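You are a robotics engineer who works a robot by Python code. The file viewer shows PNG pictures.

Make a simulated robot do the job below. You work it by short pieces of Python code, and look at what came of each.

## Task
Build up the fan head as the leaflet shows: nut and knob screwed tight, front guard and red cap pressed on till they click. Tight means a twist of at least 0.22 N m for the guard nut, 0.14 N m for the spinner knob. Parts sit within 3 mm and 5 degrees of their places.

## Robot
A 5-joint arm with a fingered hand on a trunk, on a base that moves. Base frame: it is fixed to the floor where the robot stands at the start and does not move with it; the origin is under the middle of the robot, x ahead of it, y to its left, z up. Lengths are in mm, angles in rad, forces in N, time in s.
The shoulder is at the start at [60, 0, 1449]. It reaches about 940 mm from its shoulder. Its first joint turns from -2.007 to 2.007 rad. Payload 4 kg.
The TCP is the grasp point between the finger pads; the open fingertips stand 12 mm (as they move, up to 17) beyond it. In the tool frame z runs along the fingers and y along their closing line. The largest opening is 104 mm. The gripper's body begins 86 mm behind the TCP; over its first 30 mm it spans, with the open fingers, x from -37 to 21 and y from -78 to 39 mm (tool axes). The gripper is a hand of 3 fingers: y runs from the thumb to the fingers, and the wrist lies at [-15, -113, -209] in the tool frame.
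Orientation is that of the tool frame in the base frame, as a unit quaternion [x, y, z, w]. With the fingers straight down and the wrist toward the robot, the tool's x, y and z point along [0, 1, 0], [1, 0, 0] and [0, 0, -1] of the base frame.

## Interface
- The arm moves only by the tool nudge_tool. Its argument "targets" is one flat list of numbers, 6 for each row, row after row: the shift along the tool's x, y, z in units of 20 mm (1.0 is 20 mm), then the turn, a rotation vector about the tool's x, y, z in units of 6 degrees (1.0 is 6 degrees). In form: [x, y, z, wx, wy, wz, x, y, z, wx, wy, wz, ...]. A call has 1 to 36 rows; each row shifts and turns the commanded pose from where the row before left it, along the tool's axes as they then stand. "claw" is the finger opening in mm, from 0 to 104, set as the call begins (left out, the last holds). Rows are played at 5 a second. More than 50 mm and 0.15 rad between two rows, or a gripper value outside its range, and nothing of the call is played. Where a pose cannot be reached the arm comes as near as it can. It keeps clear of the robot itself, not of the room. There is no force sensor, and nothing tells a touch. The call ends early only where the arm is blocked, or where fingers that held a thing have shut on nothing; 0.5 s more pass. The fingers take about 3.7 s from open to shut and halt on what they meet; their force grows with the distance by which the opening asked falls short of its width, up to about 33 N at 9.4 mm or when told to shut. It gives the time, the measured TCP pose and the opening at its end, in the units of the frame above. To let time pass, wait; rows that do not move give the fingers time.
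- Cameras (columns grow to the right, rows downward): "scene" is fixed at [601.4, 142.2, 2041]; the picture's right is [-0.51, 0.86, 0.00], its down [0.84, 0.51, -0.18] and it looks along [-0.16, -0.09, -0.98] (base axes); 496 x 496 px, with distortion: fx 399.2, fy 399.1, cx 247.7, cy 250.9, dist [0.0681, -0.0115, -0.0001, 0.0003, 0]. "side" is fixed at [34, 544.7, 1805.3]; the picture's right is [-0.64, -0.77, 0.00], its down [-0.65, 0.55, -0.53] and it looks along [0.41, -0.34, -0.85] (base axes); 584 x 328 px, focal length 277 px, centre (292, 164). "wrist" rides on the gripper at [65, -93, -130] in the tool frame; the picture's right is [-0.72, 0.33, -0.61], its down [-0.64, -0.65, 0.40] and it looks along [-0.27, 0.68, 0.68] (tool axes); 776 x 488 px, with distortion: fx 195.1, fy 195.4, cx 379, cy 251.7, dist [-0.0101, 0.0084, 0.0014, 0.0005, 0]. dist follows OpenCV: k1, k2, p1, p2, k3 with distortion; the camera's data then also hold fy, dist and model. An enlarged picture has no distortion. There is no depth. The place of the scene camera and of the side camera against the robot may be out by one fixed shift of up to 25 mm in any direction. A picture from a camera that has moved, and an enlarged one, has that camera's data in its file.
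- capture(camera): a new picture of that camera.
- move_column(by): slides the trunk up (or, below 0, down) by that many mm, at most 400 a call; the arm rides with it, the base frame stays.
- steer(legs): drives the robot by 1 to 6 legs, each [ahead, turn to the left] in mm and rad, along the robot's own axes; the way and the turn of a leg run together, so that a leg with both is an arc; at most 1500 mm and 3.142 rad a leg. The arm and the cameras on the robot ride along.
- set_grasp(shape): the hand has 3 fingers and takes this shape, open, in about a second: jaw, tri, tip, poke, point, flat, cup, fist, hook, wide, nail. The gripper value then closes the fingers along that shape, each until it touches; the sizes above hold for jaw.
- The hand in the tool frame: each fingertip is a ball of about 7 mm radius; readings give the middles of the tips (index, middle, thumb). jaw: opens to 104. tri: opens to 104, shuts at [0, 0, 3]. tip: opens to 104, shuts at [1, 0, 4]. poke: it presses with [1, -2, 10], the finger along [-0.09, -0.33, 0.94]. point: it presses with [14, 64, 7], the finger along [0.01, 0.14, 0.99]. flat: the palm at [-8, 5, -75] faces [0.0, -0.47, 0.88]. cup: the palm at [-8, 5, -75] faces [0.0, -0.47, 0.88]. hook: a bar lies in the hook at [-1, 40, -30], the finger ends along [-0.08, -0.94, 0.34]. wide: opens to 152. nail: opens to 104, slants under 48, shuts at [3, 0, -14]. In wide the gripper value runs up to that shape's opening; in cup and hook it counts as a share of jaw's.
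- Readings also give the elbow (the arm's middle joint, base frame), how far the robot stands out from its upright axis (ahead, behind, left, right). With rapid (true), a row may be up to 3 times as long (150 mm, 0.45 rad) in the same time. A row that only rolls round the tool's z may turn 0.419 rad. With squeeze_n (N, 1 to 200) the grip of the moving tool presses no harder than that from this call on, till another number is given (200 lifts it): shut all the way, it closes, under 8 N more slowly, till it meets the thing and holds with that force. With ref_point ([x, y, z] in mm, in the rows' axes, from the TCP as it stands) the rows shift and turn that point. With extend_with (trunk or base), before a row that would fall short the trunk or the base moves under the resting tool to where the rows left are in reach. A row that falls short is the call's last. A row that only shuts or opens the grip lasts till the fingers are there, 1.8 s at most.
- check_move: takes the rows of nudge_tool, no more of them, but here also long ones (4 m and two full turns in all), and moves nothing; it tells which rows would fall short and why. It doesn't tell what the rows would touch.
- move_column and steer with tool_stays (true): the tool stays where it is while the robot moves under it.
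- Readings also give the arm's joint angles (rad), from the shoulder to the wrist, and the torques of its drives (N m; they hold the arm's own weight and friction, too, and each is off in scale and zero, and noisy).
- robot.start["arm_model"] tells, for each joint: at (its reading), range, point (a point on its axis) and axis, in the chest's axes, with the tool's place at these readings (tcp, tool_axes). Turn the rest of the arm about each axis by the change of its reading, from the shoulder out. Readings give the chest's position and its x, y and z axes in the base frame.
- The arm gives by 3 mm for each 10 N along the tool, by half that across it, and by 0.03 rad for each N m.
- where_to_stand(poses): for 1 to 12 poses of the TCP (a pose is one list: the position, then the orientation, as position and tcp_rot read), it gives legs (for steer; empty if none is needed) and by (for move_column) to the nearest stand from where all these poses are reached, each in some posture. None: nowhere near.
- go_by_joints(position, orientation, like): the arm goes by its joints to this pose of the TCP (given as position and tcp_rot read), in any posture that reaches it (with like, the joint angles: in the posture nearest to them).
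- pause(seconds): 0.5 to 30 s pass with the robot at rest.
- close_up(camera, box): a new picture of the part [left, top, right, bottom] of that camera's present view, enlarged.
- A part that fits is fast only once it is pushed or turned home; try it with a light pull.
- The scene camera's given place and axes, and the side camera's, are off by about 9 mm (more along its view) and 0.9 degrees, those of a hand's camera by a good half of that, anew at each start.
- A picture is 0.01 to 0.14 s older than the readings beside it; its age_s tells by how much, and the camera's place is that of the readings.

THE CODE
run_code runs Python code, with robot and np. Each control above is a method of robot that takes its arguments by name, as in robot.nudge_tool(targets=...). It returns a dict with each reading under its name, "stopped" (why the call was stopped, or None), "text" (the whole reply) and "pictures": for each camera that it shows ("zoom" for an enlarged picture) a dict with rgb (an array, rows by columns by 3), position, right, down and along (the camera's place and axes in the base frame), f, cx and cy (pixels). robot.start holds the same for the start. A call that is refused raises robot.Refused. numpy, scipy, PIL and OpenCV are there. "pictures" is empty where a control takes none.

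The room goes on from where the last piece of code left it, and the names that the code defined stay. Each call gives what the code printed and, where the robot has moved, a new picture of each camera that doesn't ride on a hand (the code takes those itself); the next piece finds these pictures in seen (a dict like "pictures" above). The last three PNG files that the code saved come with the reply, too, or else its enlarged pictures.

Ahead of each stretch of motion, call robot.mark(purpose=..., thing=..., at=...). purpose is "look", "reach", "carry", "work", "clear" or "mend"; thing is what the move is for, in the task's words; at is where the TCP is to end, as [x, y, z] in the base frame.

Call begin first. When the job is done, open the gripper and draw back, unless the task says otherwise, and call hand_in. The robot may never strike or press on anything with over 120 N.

Request:
begin()

```text
The code runs in /workdir/runs/start0.
time: 0.0
position: [296.2, -138.8, 1019.2]
tcp_rot: [0.884, 0.467, 0.002, -0.001]
width: 103.9
shape: jaw
fingertips: [[6.0, 58.6, 3.2], [-11.5, 59.7, 4.1], [-0.2, -59.2, 1.5]]
joint angles: [0.588, 1.182, 0.0, 2.553, 0.0, -1.239, 0.009]
joint torques: [0.54, -13.27, 0.15, 2.64, 0.05, -0.69, -0.05]
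elbow: [334.4, -181.8, 1544.2]
trunk travel left (down, up): [-962.0, 28.0]
robot x, y, heading: [0.8, 2.0, 0.001]
stands out: [416.0, 286.0, 326.0, 326.0]
chest position: [-0.1, 0.5, 1449.1]
chest axes: [[1.0, 0.0, 0.0], [0.0, 1.0, 0.0], [0.0, 0.0, 1.0]]
at 0 s; pictures: scene, side
```

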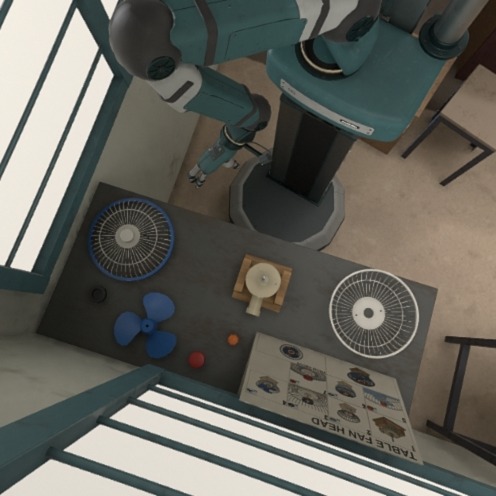

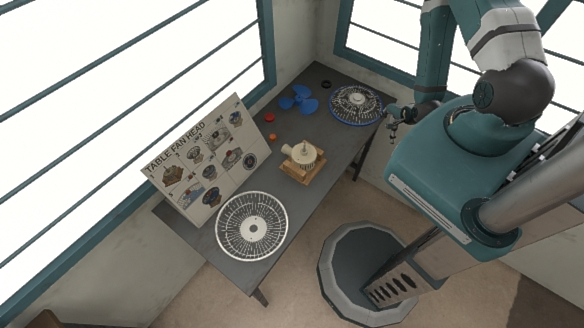

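```python
from PIL import Image
import json
print({k:v for k,v in robot.start.items() if k!='pictures'})
def save(p,name,rot=0,scale=1):
    im=Image.fromarray(p['rgb'] if isinstance(p,dict) else p)
    if rot: im=im.rotate(rot,expand=True,resample=Image.BICUBIC)
    if scale!=1: im=im.resize((int(im.width*scale),int(im.height*scale)),Image.LANCZOS)
    im.save(name)
r=robot.close_up(camera='side',box=[135,85,285,235])
p=r['pictures']['zoom']; print({k:(v if k!='rgb' else v.shape) for k,v in p.items()})
save(p,'a.png',rot=-35,scale=1.5)
r=robot.close_up(camera='scene',box=[230,300,430,480])
p=r['pictures']['zoom']; print({k:(v if k!='rgb' else v.shape) for k,v in p.items()})
save(p,'b.png',rot=198,scale=1.5)
```

```text
{'stopped': None, 'text': 'time: 0.0\nposition: [296.2, -138.8, 1019.2]\ntcp_rot: [0.884, 0.467, 0.002, -0.001]\nwidth: 103.9\nshape: jaw\nfingertips: [[6.0, 58.6, 3.2], [-11.5, 59.7, 4.1], [-0.2, -59.2, 1.5]]\njoint angles: [0.588, 1.182, 0.0, 2.553, 0.0, -1.239, 0.009]\njoint torques: [0.54, -13.27, 0.15, 2.64, 0.05, -0.69, -0.05]\nelbow: [334.4, -181.8, 1544.2]\ntrunk travel left (down, up): [-962.0, 28.0]\nrobot x, y, heading: [0.8, 2.0, 0.001]\nstands out: [416.0, 286.0, 326.0, 326.0]\nchest position: [-0.1, 0.5, 1449.1]\nchest axes: [[1.0, 0.0, 0.0], [0.0, 1.0, 0.0], [0.0, 0.0, 1.0]]', 'time': 0.0, 'position': [296.2, -138.8, 1019.2], 'tcp_rot': [0.884, 0.467, 0.002, -0.001], 'width': 103.9, 'shape': 'jaw', 'fingertips': [[6.0, 58.6, 3.2], [-11.5, 59.7, 4.1], [-0.2, -59.2, 1.5]], 'joint angles': [0.588, 1.182, 0.0, 2.553, 0.0, -1.239, 0.009], 'joint torques': [0.54, -13.27, 0.15, 2.64, 0.05, -0.69, -0.05], 'elbow': [334.4, -181.8, 1544.2], 'trunk travel left (down, up)': [-962.0, 28.0], 'robot x, y, heading': [0.8, 2.0, 0.001], 'stands out': [416.0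, 286.0, 326.0, 326.0], 'chest position': [-0.1, 0.5, 1449.1], 'chest axes': [[1.0, 0.0, 0.0], [0.0, 1.0, 0.0], [0.0, 0.0, 1.0]], 'arm_model': {'at': [0.58853, 1.18176, 0.0, 2.55272, 0.0, -1.23866, 0.0096], 'range': [[-1.95477, 1.95477], [-0.31416, 2.70526], [0.0, 0.0], [0.03491, 2.56563], [0.0, 0.0], [-2.00713, 2.00713], [-3.00197, 3.00197]], 'point': [[60.0, 0.0, -99.9], [60.0, 0.0, 0.1], [138.3, -52.3, 38.7], [332.9, -182.2, 94.2], [306.0, -164.2, -20.8], [193.9, -89.4, -220.8], [228.9, -112.8, -276.7]], 'axis': [[0.0, 0.0, -1.0], [0.5551, 0.8318, 0.0], [0.0, 0.0, 0.0], [0.5551, 0.8318, 0.0], [0.0, 0.0, 0.0], [0.5551, 0.8318, 0.0], [0.5006, -0.3341, -0.7986]], 'slides': [False, False, False, False, False, False, False], 'tcp': [297.0, -139.6, -429.9], 'tool_axes': [[0.5614, 0.8275, 0.0058], [0.8275, -0.5615, 0.0], [0.0032, 0.0048, -1.0]]}}
{'position': array([  34. ,  544.7, 1805.3]), 'right': array([-0.6439, -0.7651,  0.    ]), 'down': array([-0.6482,  0.5455, -0.5312]), 'along': array([ 0.4064, -0.342 , -0.8472]), 'f': 606.5, 'cx': 471.3, 'cy': 172.7, 'age_s': 0.028, 'rgb': (328, 584, 3)}
{'position': array([ 601.4,  142.2, 2041. ]), 'right': array([-0.514 ,  0.8578,  0.    ]), 'down': array([ 0.8432,  0.5053, -0.1838]), 'along': array([-0.1577, -0.0945, -0.983 ]), 'f': 1003.2, 'cx': 44.3, 'cy': -95.2, 'age_s': 0.031, 'rgb': (496, 496, 3)}
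at 0 s; pictures: a.png, b.png
```

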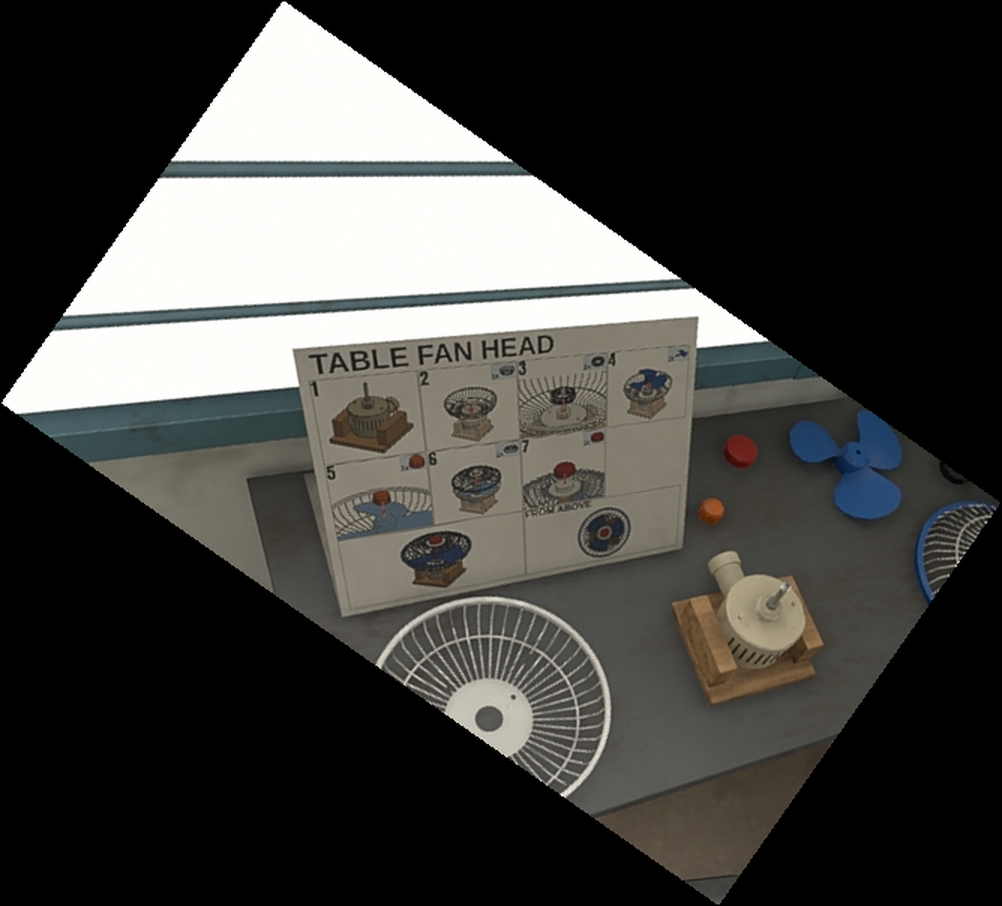

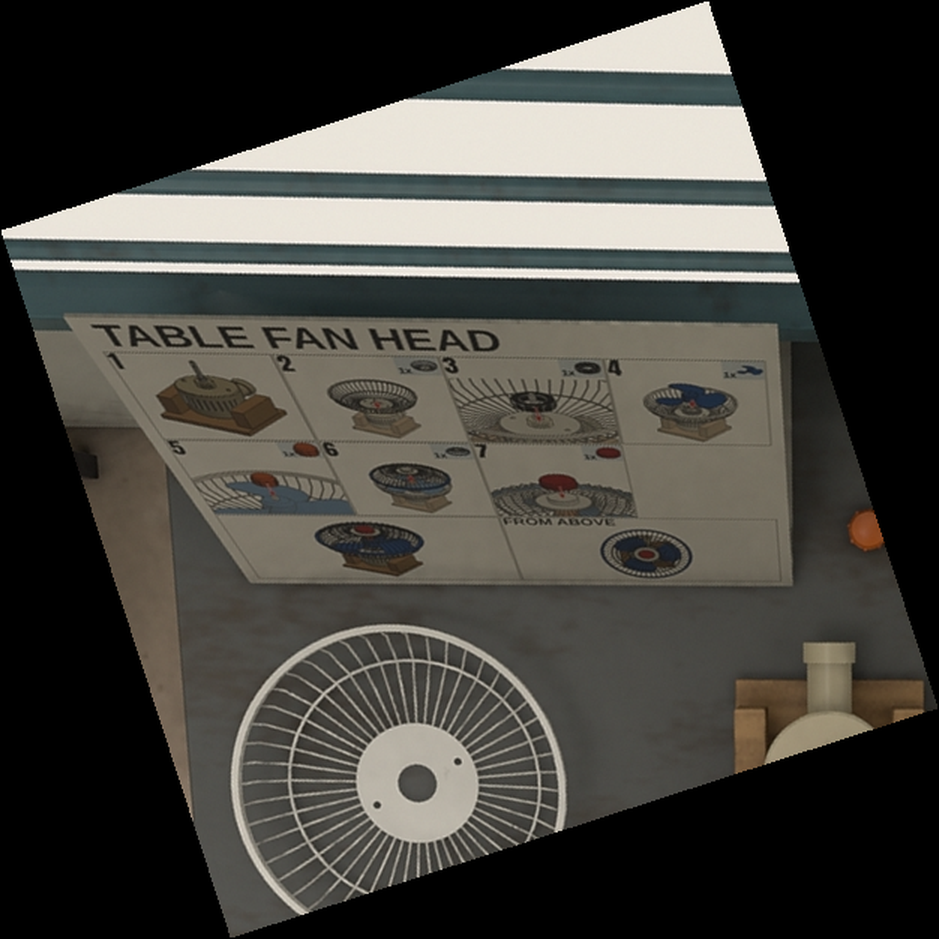

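```python
import cv2
def zoom(cam,box):
    return robot.close_up(camera=cam,box=[float(b) for b in box])['pictures']['zoom']
def zoomc(cam,cx,cy,h):
    return zoom(cam,[cx-h,cy-h,cx+h,cy+h])
def zavg(cam,box,n=4):
    ps=[zoom(cam,box) for i in range(n)]
    p=dict(ps[0]); p['rgb']=np.mean([q['rgb'].astype(float) for q in ps],0).astype(np.uint8); return p
p=zavg('side',[150,135,235,185]); print(p['f']); save(p,'a.png',rot=-35,scale=2)
p=zavg('side',[165,160,260,215]); print(p['f']); save(p,'b.png',rot=-35,scale=2)
p=zavg('side',[185,100,280,160]); print(p['f']); save(p,'c.png',rot=-35,scale=2)
```

```text
1819.5
1654.1
1516.3
at 0 s; pictures: a.png, b.png, c.png
```

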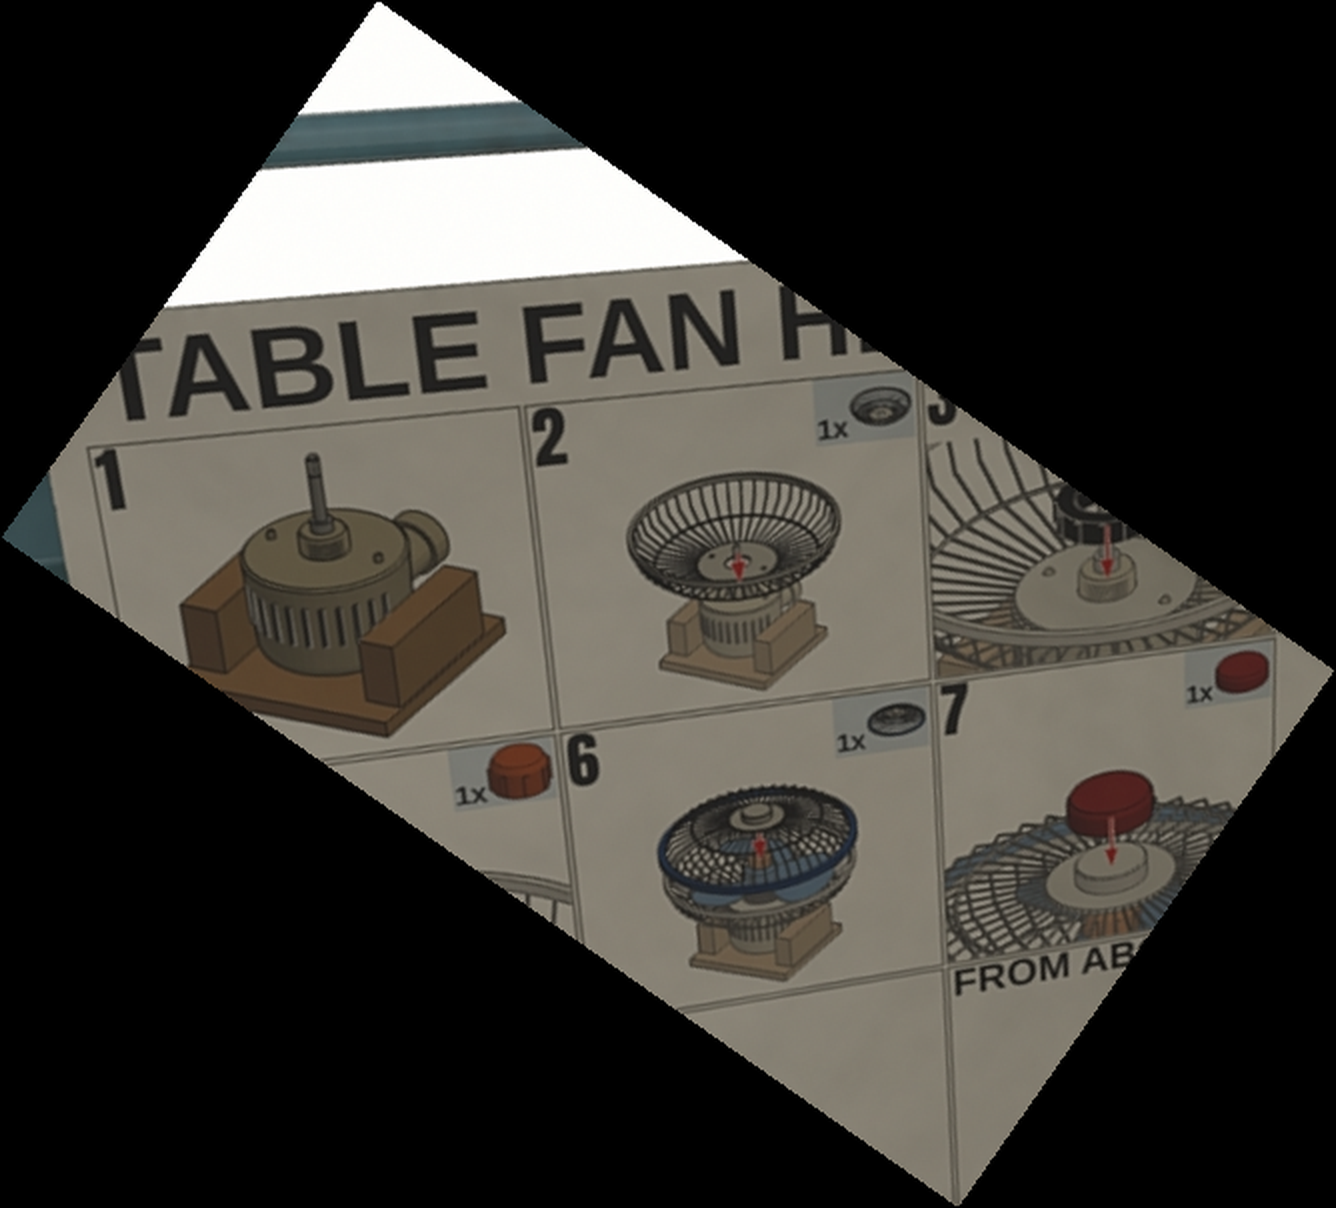

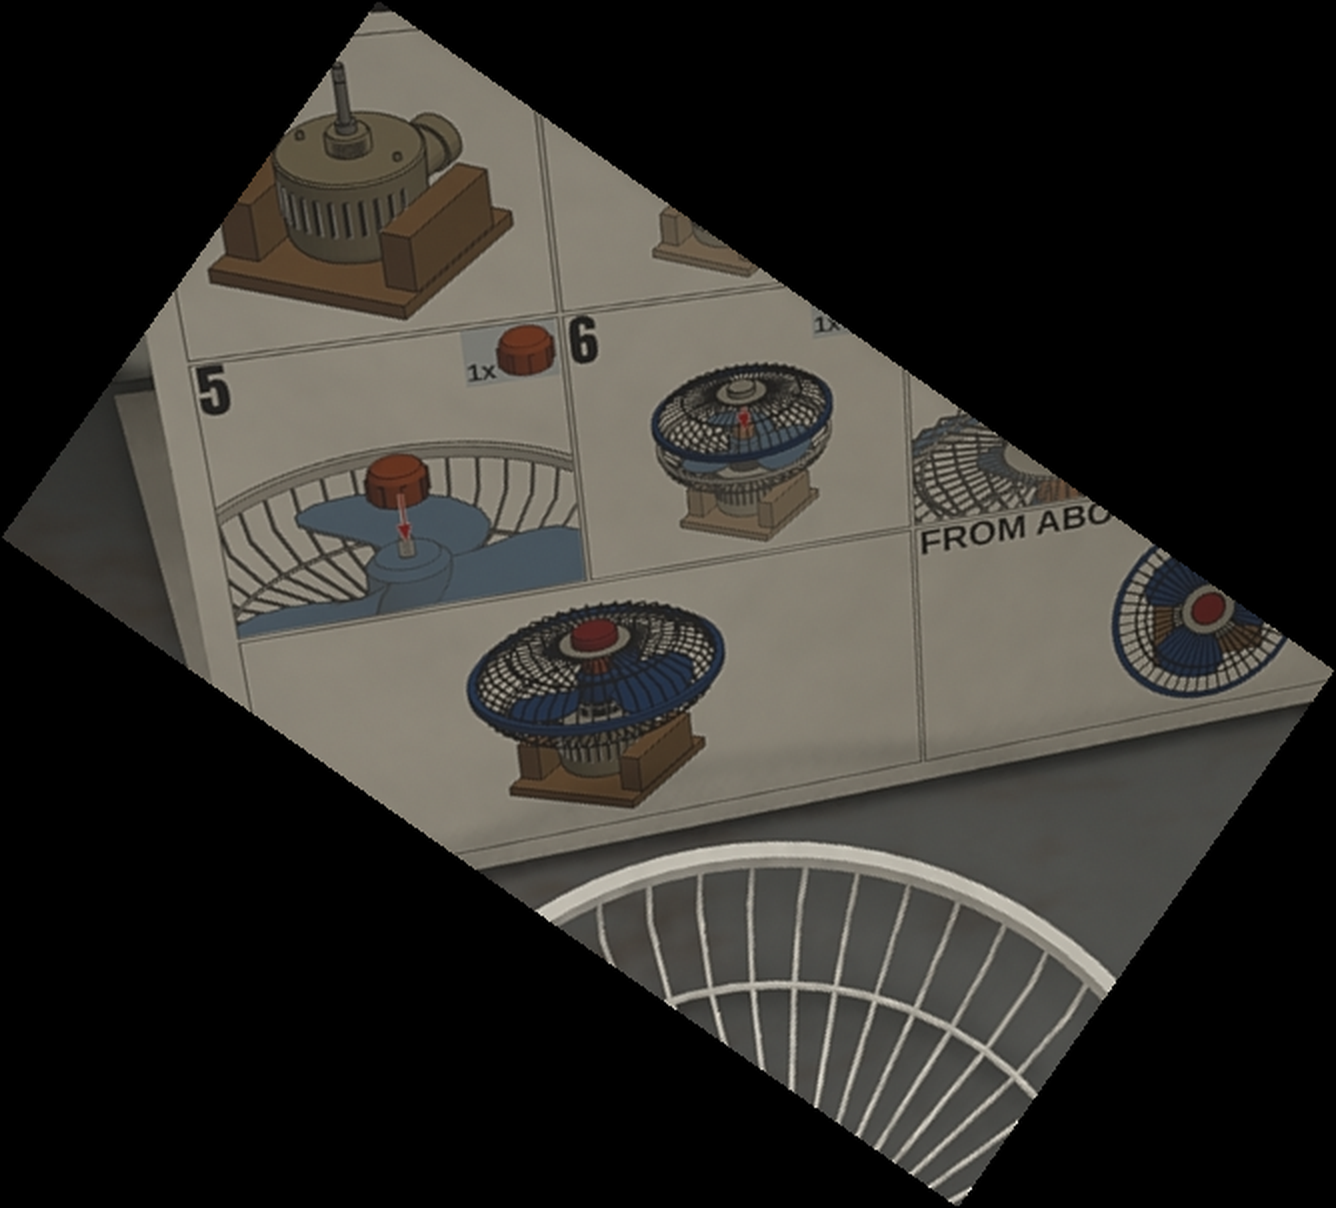

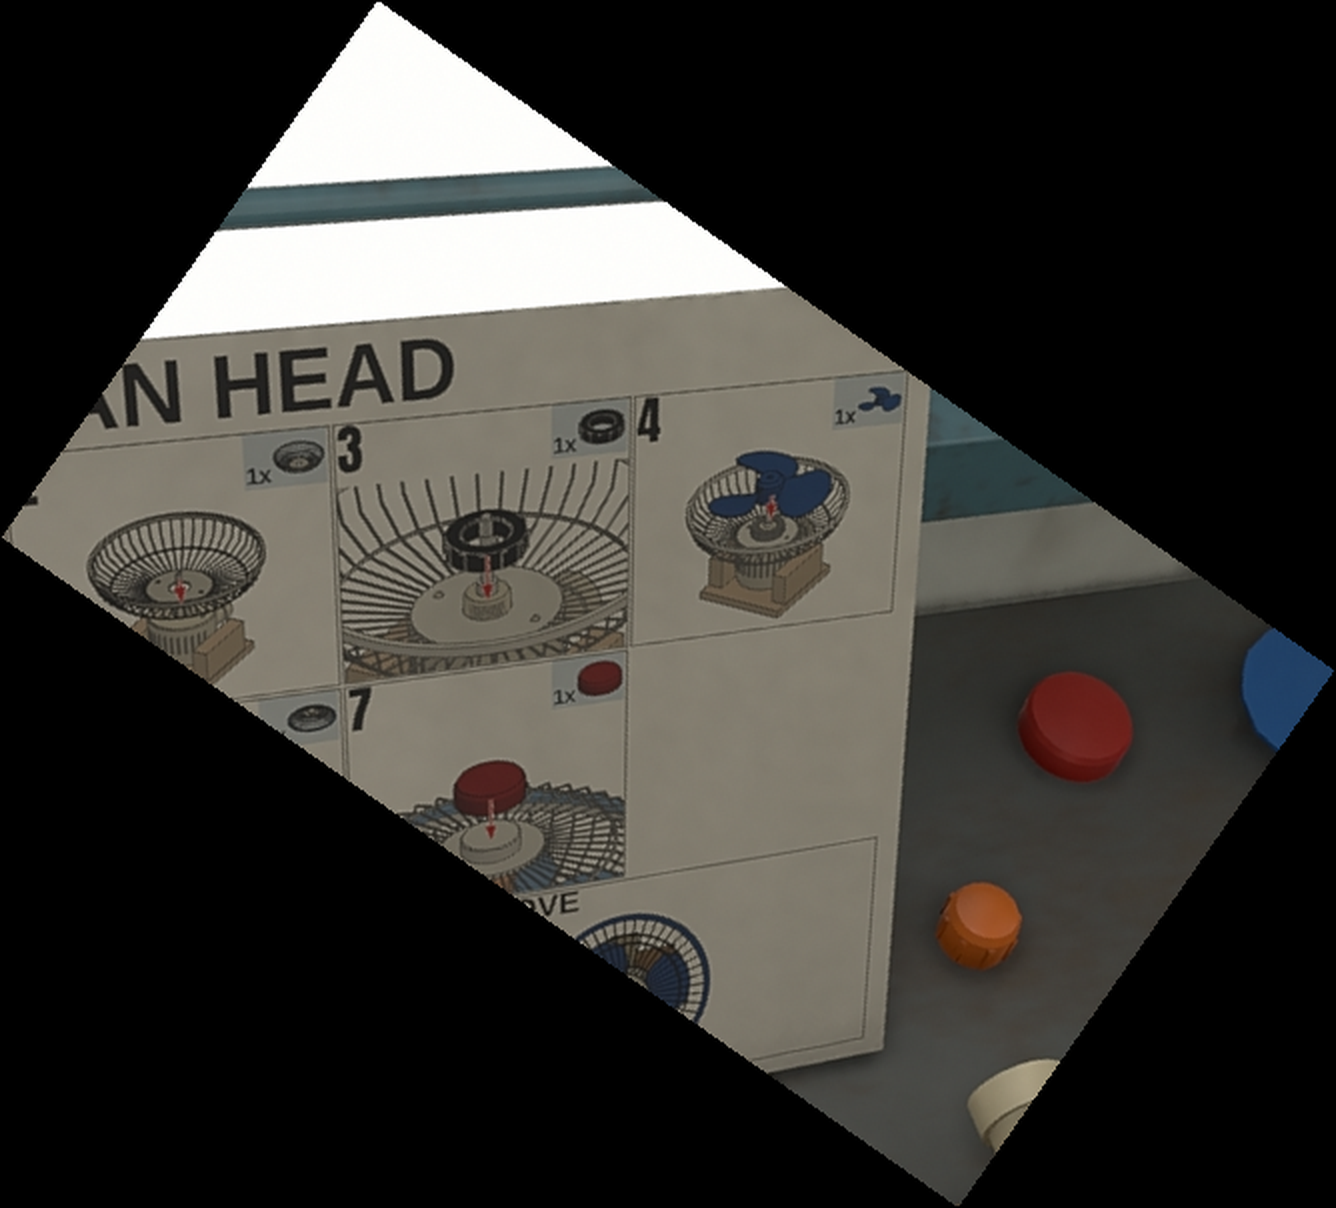

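```python
Z={}
def za(cam,cx,cy,h,n=4): return zavg(cam,[cx-h,cy-h,cx+h,cy+h],n)
Z['motor_sc']=za('scene',263,285,38)
Z['motor_si']=za('side',303,160,27)
Z['rear_sc']=za('scene',373,314,50)
Z['rear_si']=za('side',252,227,42)
def side_by(ps,name,scale=1.5):
    ims=[Image.fromarray(p['rgb'] if isinstance(p,dict) else p) for p in ps]
    W=sum(i.width for i in ims);H=max(i.height for i in ims)
    o=Image.new('RGB',(W,H));x=0
    for i in ims:o.paste(i,(x,0));x+=i.width
    o=o.resize((int(W*scale),int(H*scale)),Image.LANCZOS);o.save(name)
save(Z['motor_sc'],'a.png',scale=2);save(Z['motor_si'],'b.png',scale=2)
w=robot.capture(camera='wrist')['pictures']['wrist']; save(w,'c.png',scale=1.5)
print({k:(v if k!='rgb' else v.shape) for k,v in w.items()})
for k,p in Z.items(): print(k,p['f'],p['cx'],p['cy'])
```

```text
{'position': array([ 257.2,  -34.9, 1150.3]), 'right': array([-0.1359, -0.7815,  0.6089]), 'down': array([-0.8985, -0.1617, -0.4082]), 'along': array([ 0.4175, -0.6025, -0.6802]), 'f': 195.1, 'cx': 379.0, 'cy': 251.7, 'fy': 195.4, 'dist': array([-0.0101,  0.0084,  0.0014,  0.0005,  0.    ]), 'model': 'radial', 'age_s': 0.025, 'rgb': (488, 776, 3)}
motor_sc 2608.6 148.2 25.4
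motor_si 1684.7 225.2 188.3
rear_sc 1993.8 -370.9 -64.6
rear_si 1083.0 448.2 -82.0
at 0 s; pictures: a.png, b.png, c.png
```

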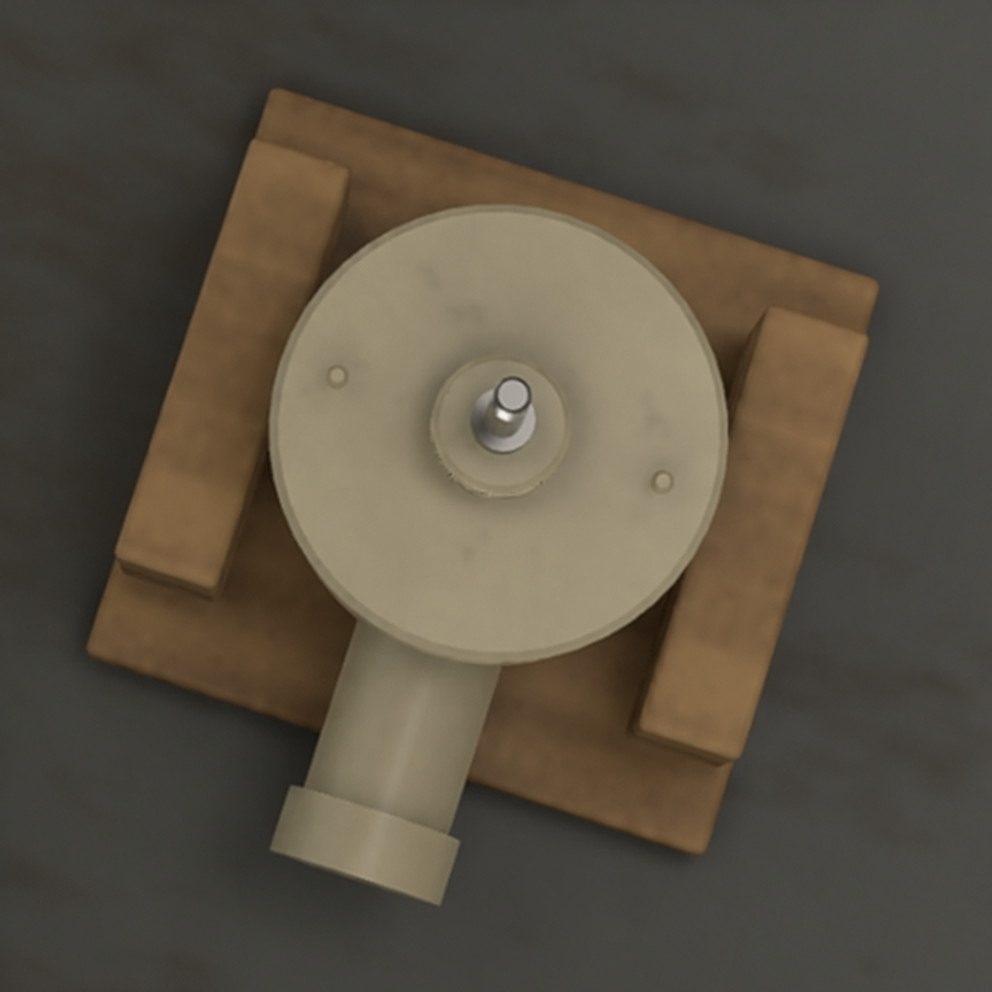

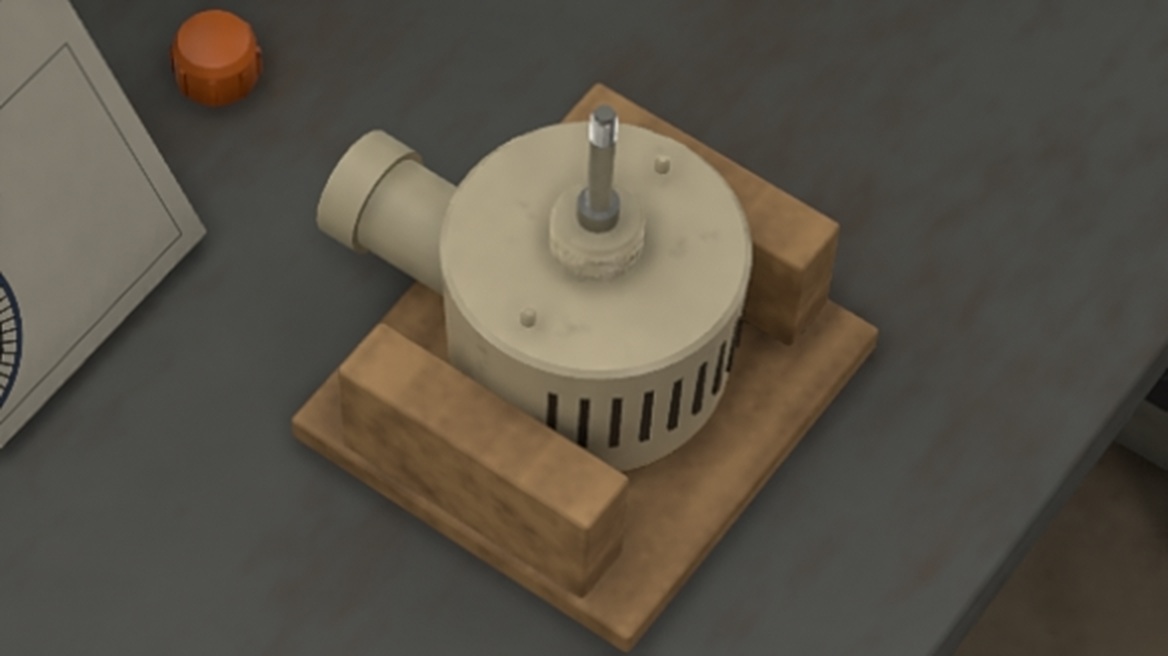

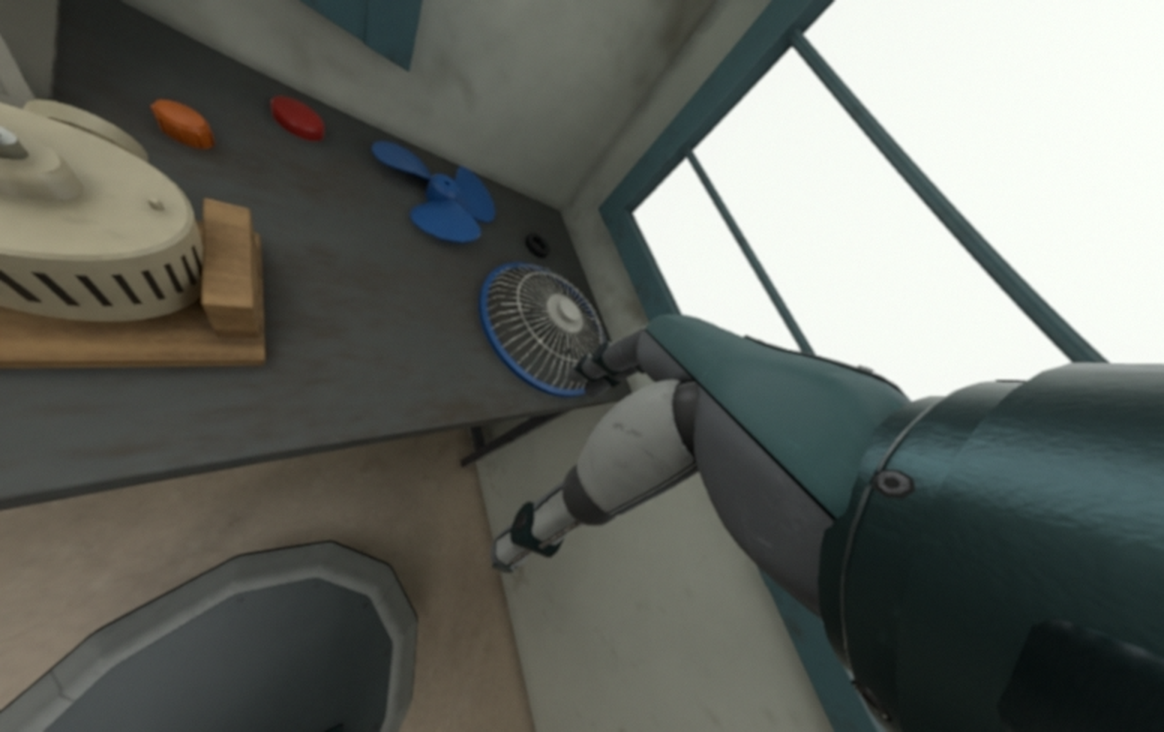

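```python
Z['front_sc']=za('scene',131,239,48)
Z['front_si']=za('side',356,104,27)
Z['blade_sc']=za('scene',146,326,40)
Z['blade_si']=za('side',305,97,22)
side_by([Z['rear_sc'],Z['rear_si']],'a.png')
side_by([Z['front_sc'],Z['front_si']],'b.png')
side_by([Z['blade_sc'],Z['blade_si']],'c.png')
```

```text
at 0 s; pictures: a.png, b.png, c.png
```

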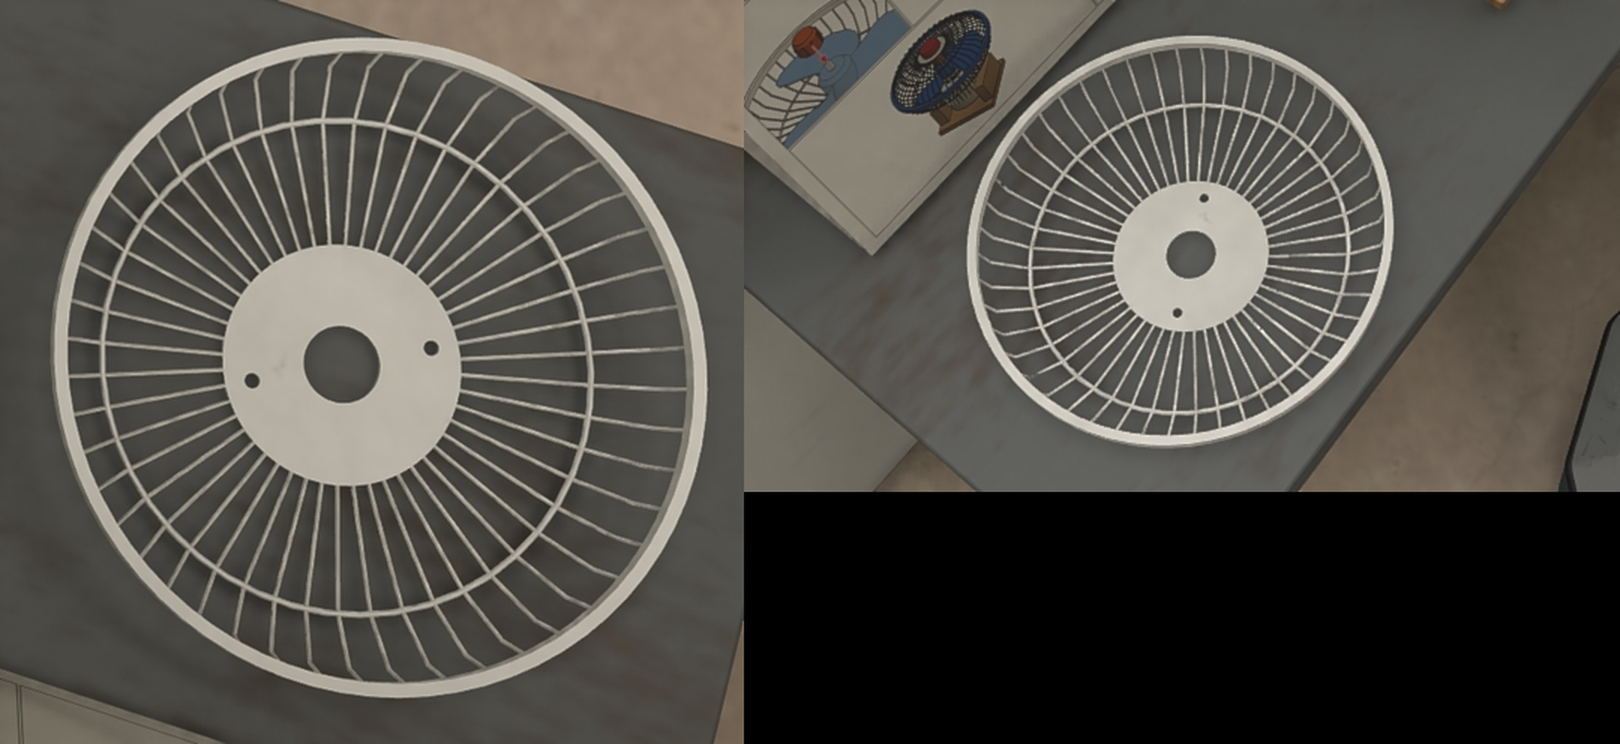

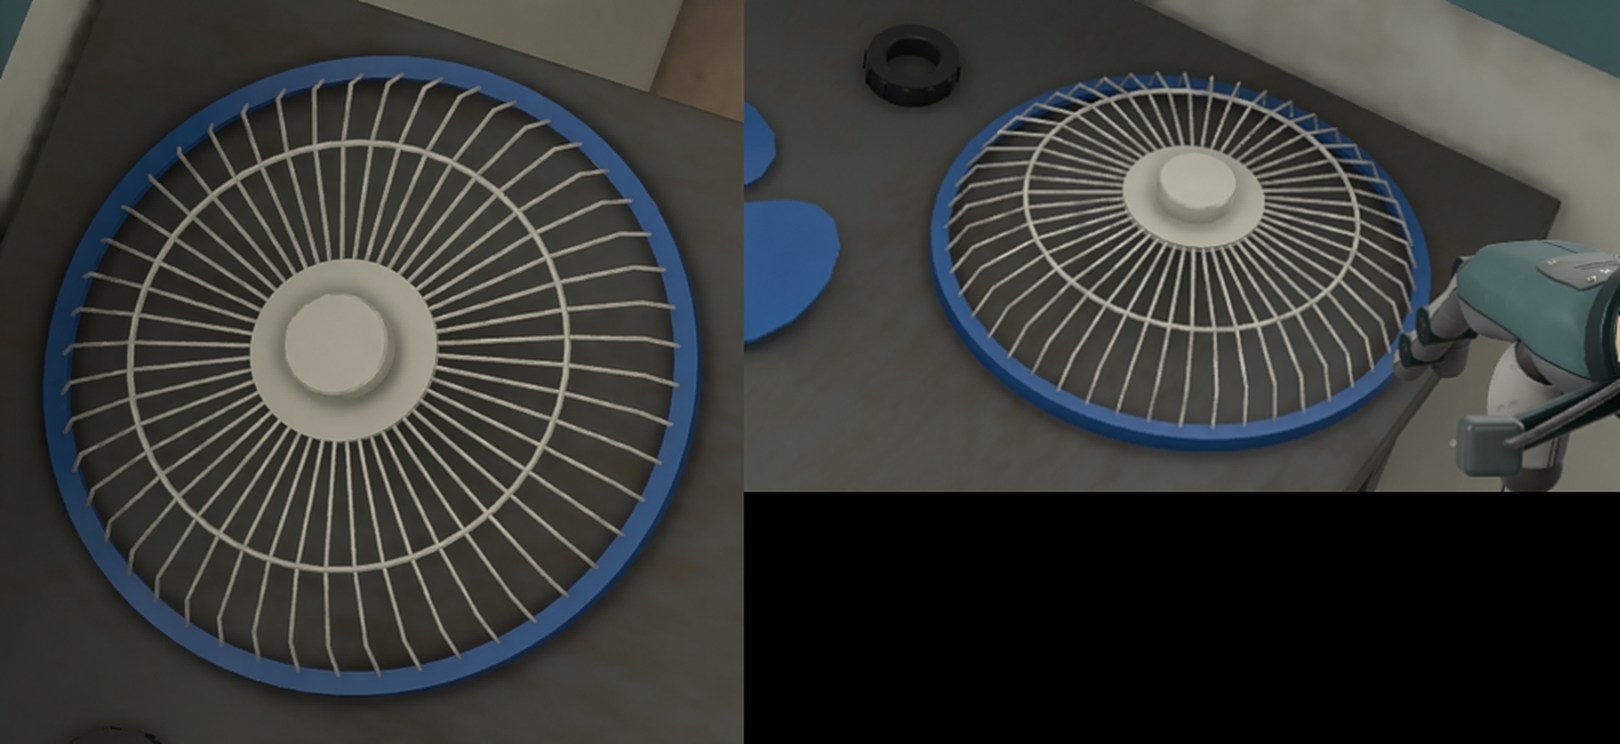

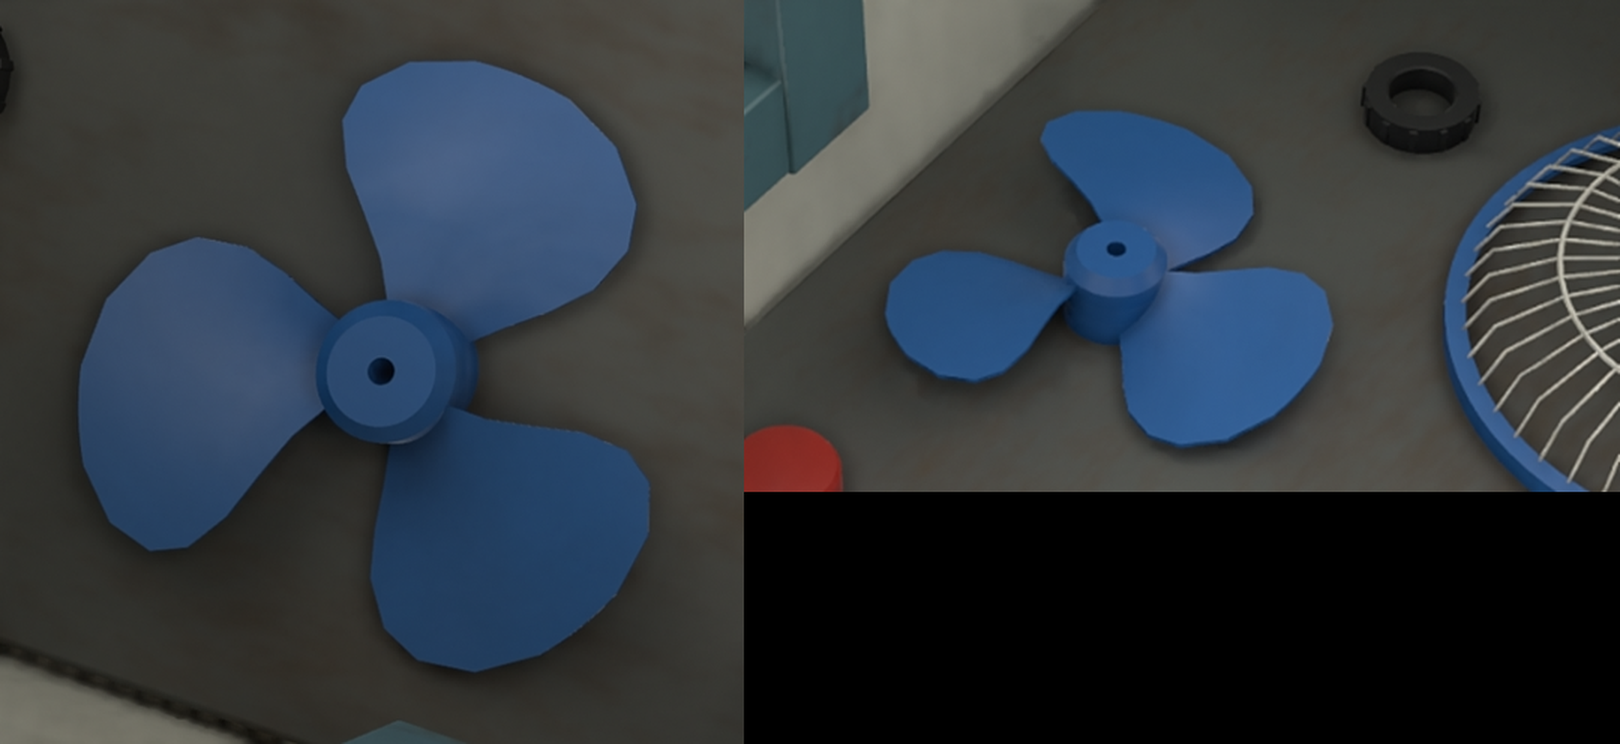

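```python
Z['hand_sc']=za('scene',215,160,36)
Z['hand_si']=za('side',400,122,26)
Z['small_sc']=za('scene',215,349,34)
Z['small_si']=za('side',271,127,24)
Z['nut_sc']=za('scene',98,294,34)
Z['nut_si']=za('side',326,84,24)
save(Z['hand_sc'],'a.png',scale=2);save(Z['hand_si'],'b.png',scale=2)
Z['hand_w']=za('wrist',390,305,95); save(Z['hand_w'],'c.png',scale=2)
print(robot.check_move(targets=[0,0,0,0,0,5])['text'])
```

```text
would fall short: row 1 (row 1: joint 3 at its end (1 is at the shoulder); short by 1.0 mm and 0.506 rad; no clear posture reaches the last pose from here; with extend_with the robot looks for a place from which the rows are in reach)
fingertips at the last pose, as now bent (base frame): [[328.0, -189.0, 1016.0], [313.0, -197.0, 1015.0], [271.0, -86.0, 1018.0]]
at 0 s; pictures: scene, side, a.png, b.png, c.png
```

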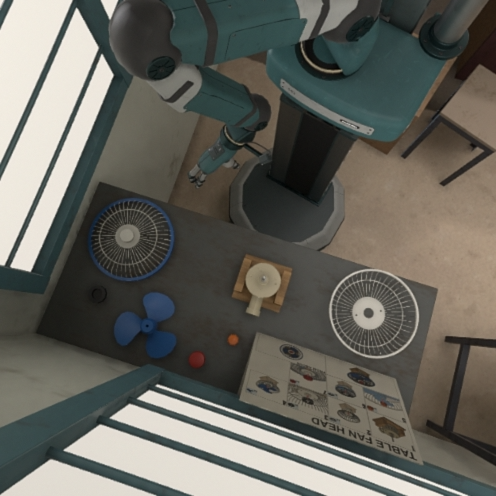

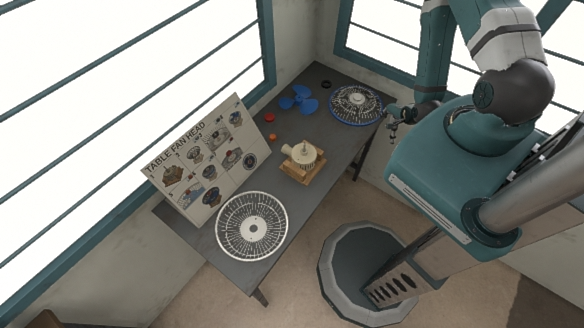

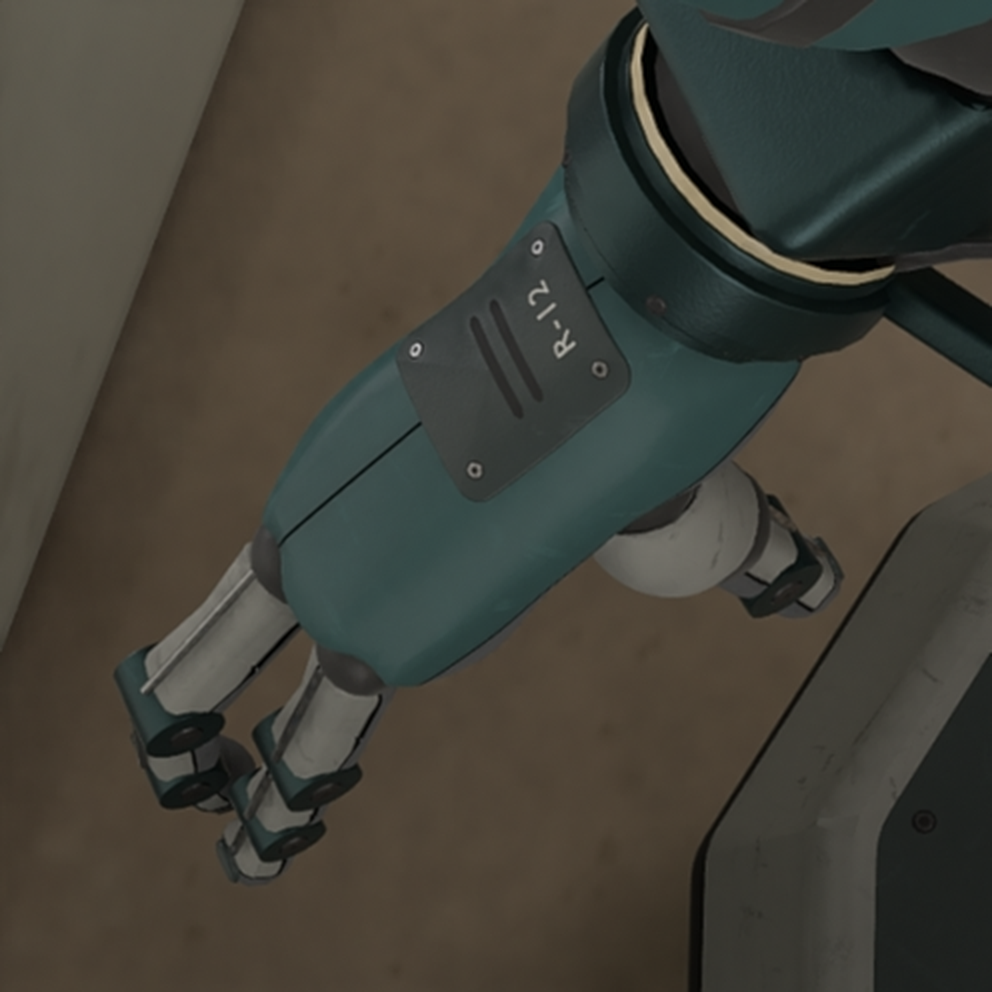

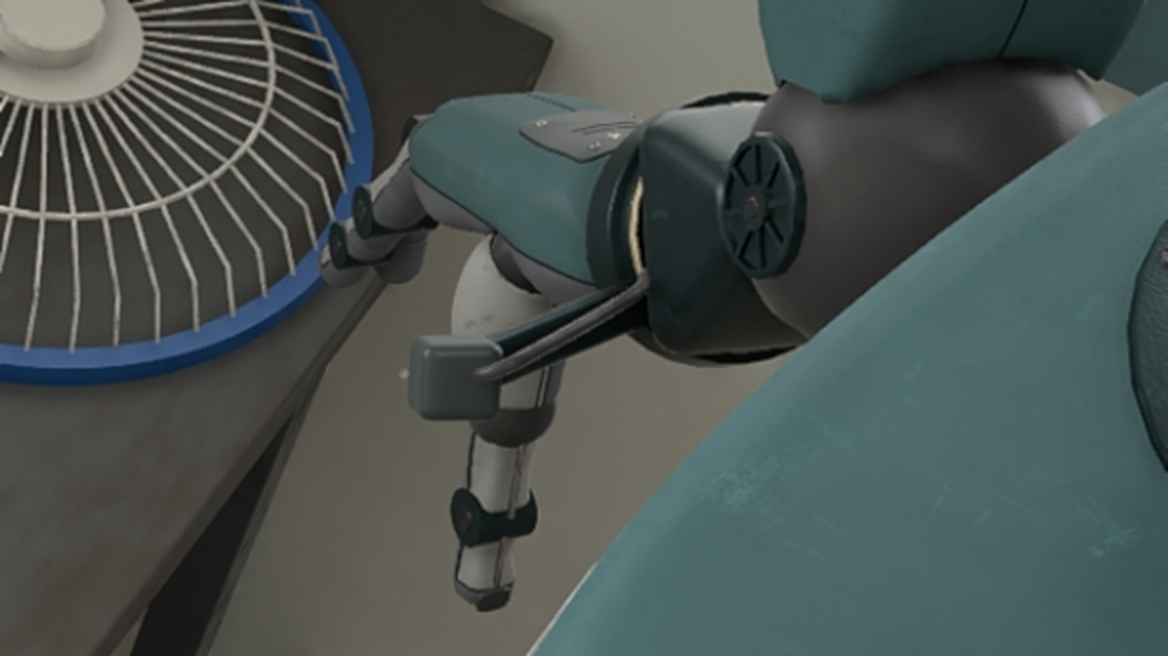

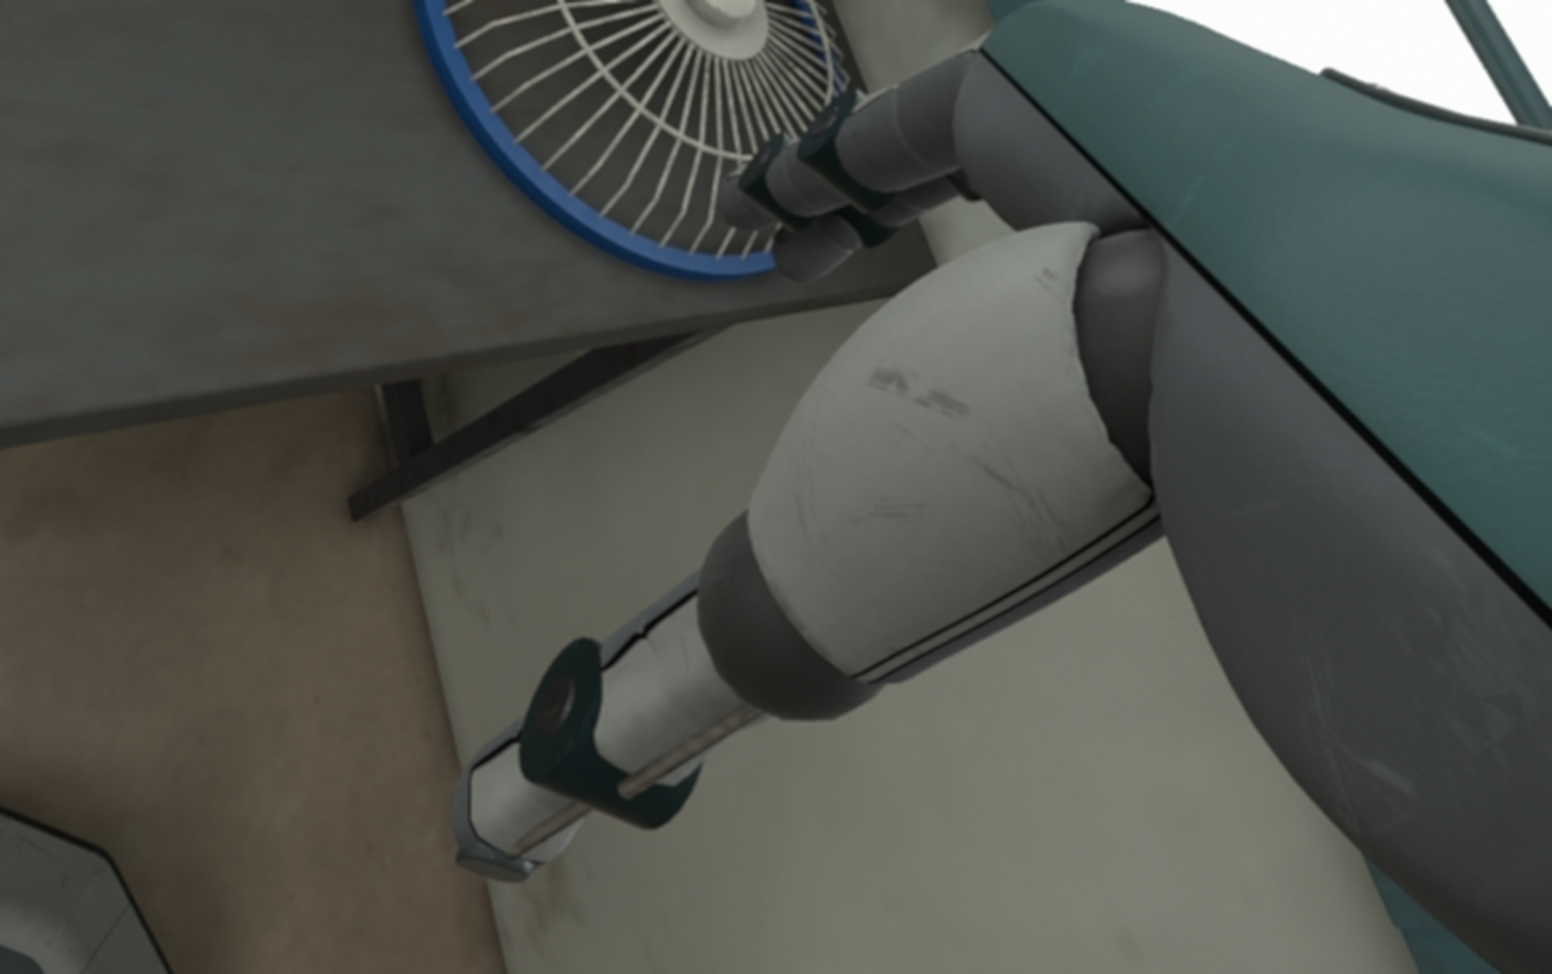

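```python
from scipy.spatial.transform import Rotation as Rot
from scipy.optimize import least_squares
np.set_printoptions(precision=3,suppress=True,linewidth=160)
def camR(p):
    M=np.array([p['right'],p['down'],p['along']]).T
    U,S,Vt=np.linalg.svd(M);return U@Vt
def ray0(p,uv):
    d=np.array([(uv[0]-p['cx'])/p['f'],(uv[1]-p['cy'])/p.get('fy',p['f']),1.])
    if 'dist' in p:
        K=np.array([[p['f'],0,p['cx']],[0,p['fy'],p['cy']],[0,0,1]])
        d[:2]=cv2.undistortPoints(np.array([[uv]],float),K,np.array(p['dist'],float))[0,0]
    d=camR(p)@d;return np.array(p['position'],float),d/np.linalg.norm(d)
def tri_r(rs):
    A=np.zeros((3,3));b=np.zeros(3)
    for o,d in rs:
        M=np.eye(3)-np.outer(d,d);A+=M;b+=M@o
    X=np.linalg.solve(A,b)
    return X,[round(float(np.linalg.norm(np.cross(X-o,d))),2) for o,d in rs]
def s(uv,k,dx=0): return (np.array(uv,float)+.5)/k-.5-np.array([dx,0])
OBS={
 'shaft':[('motor_sc',s((512,395),2)),('motor_si',s((604,113),2))],
 'pegR':[('motor_sc',s((337.5,375),2)),('motor_si',s((662,160),2))],
 'pegL':[('motor_sc',s((663,480.5),2)),('motor_si',s((528,314),2))],
 'c1':[('motor_sc',s((274,87),2)),('motor_si',s((878,329),2))],
 'c2':[('motor_sc',s((879,283),2)),('motor_si',s((627,638),2))],
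 'c3':[('motor_sc',s((704,852),2)),('motor_si',s((292,421),2))],
 'c4':[('motor_sc',s((87,652),2)),('motor_si',s((599,83),2))],
 'rc':[('rear_sc',s((342,364),1.5)),('rear_si',s((1191,254),1.5,496))],
 'rh1':[('rear_sc',s((252,380.5),1.5)),('rear_si',s((1204,198),1.5,496))],
 'rh2':[('rear_sc',s((431.5,348),1.5)),('rear_si',s((1177.5,313),1.5,496))],
 'ftop':[('front_sc',s((336,344),1.5)),('front_si',s((1197.5,180),1.5,496))],
 'btop':[('blade_sc',s((380.5,371),1.5)),('blade_si',s((1115.5,248.5),1.5,496))],
 'hs1':[('hand_sc',s((474.5,470),2)),('hand_si',s((541,124),2))],
 'hs2':[('hand_sc',s((600,369.5),2)),('hand_si',s((594,147),2))],
}
for k,v in OBS.items(): print(k,*tri_r([ray0(Z[n],uv) for n,uv in v]))
Z['w0a']=zavg('wrist',[0,40,230,260]);Z['w0b']=zavg('wrist',[235,85,420,240])
save(Z['w0a'],'a.png',scale=2);save(Z['w0b'],'b.png',scale=2)
side_by([Z['small_sc'],Z['small_si']],'c.png')
```

```text
shaft [470.723 115.396 982.372] [0.85, 0.85]
pegR [478.633  79.433 917.591] [1.28, 1.28]
pegL [461.971 151.309 916.651] [1.14, 1.14]
c1 [419.058  27.283 835.409] [1.51, 1.51]
c2 [385.956 172.077 833.97 ] [1.33, 1.33]
c3 [520.637 203.234 833.081] [1.6, 1.6]
c4 [549.823  53.063 863.103] [7.68, 7.68]
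rc [382.761 433.2   823.785] [1.17, 1.17]
rh1 [407.203 405.303 823.674] [1.25, 1.25]
rh2 [358.31  461.319 822.784] [1.05, 1.05]
ftop [ 560.739 -298.345  883.446] [1.96, 1.96]
btop [ 752.051 -106.147  858.211] [2.26, 2.26]
hs1 [ 305.446 -130.753 1138.579] [0.4, 0.4]
hs2 [ 284.671 -116.628 1156.359] [0.36, 0.36]
at 0 s; pictures: a.png, b.png, c.png
```

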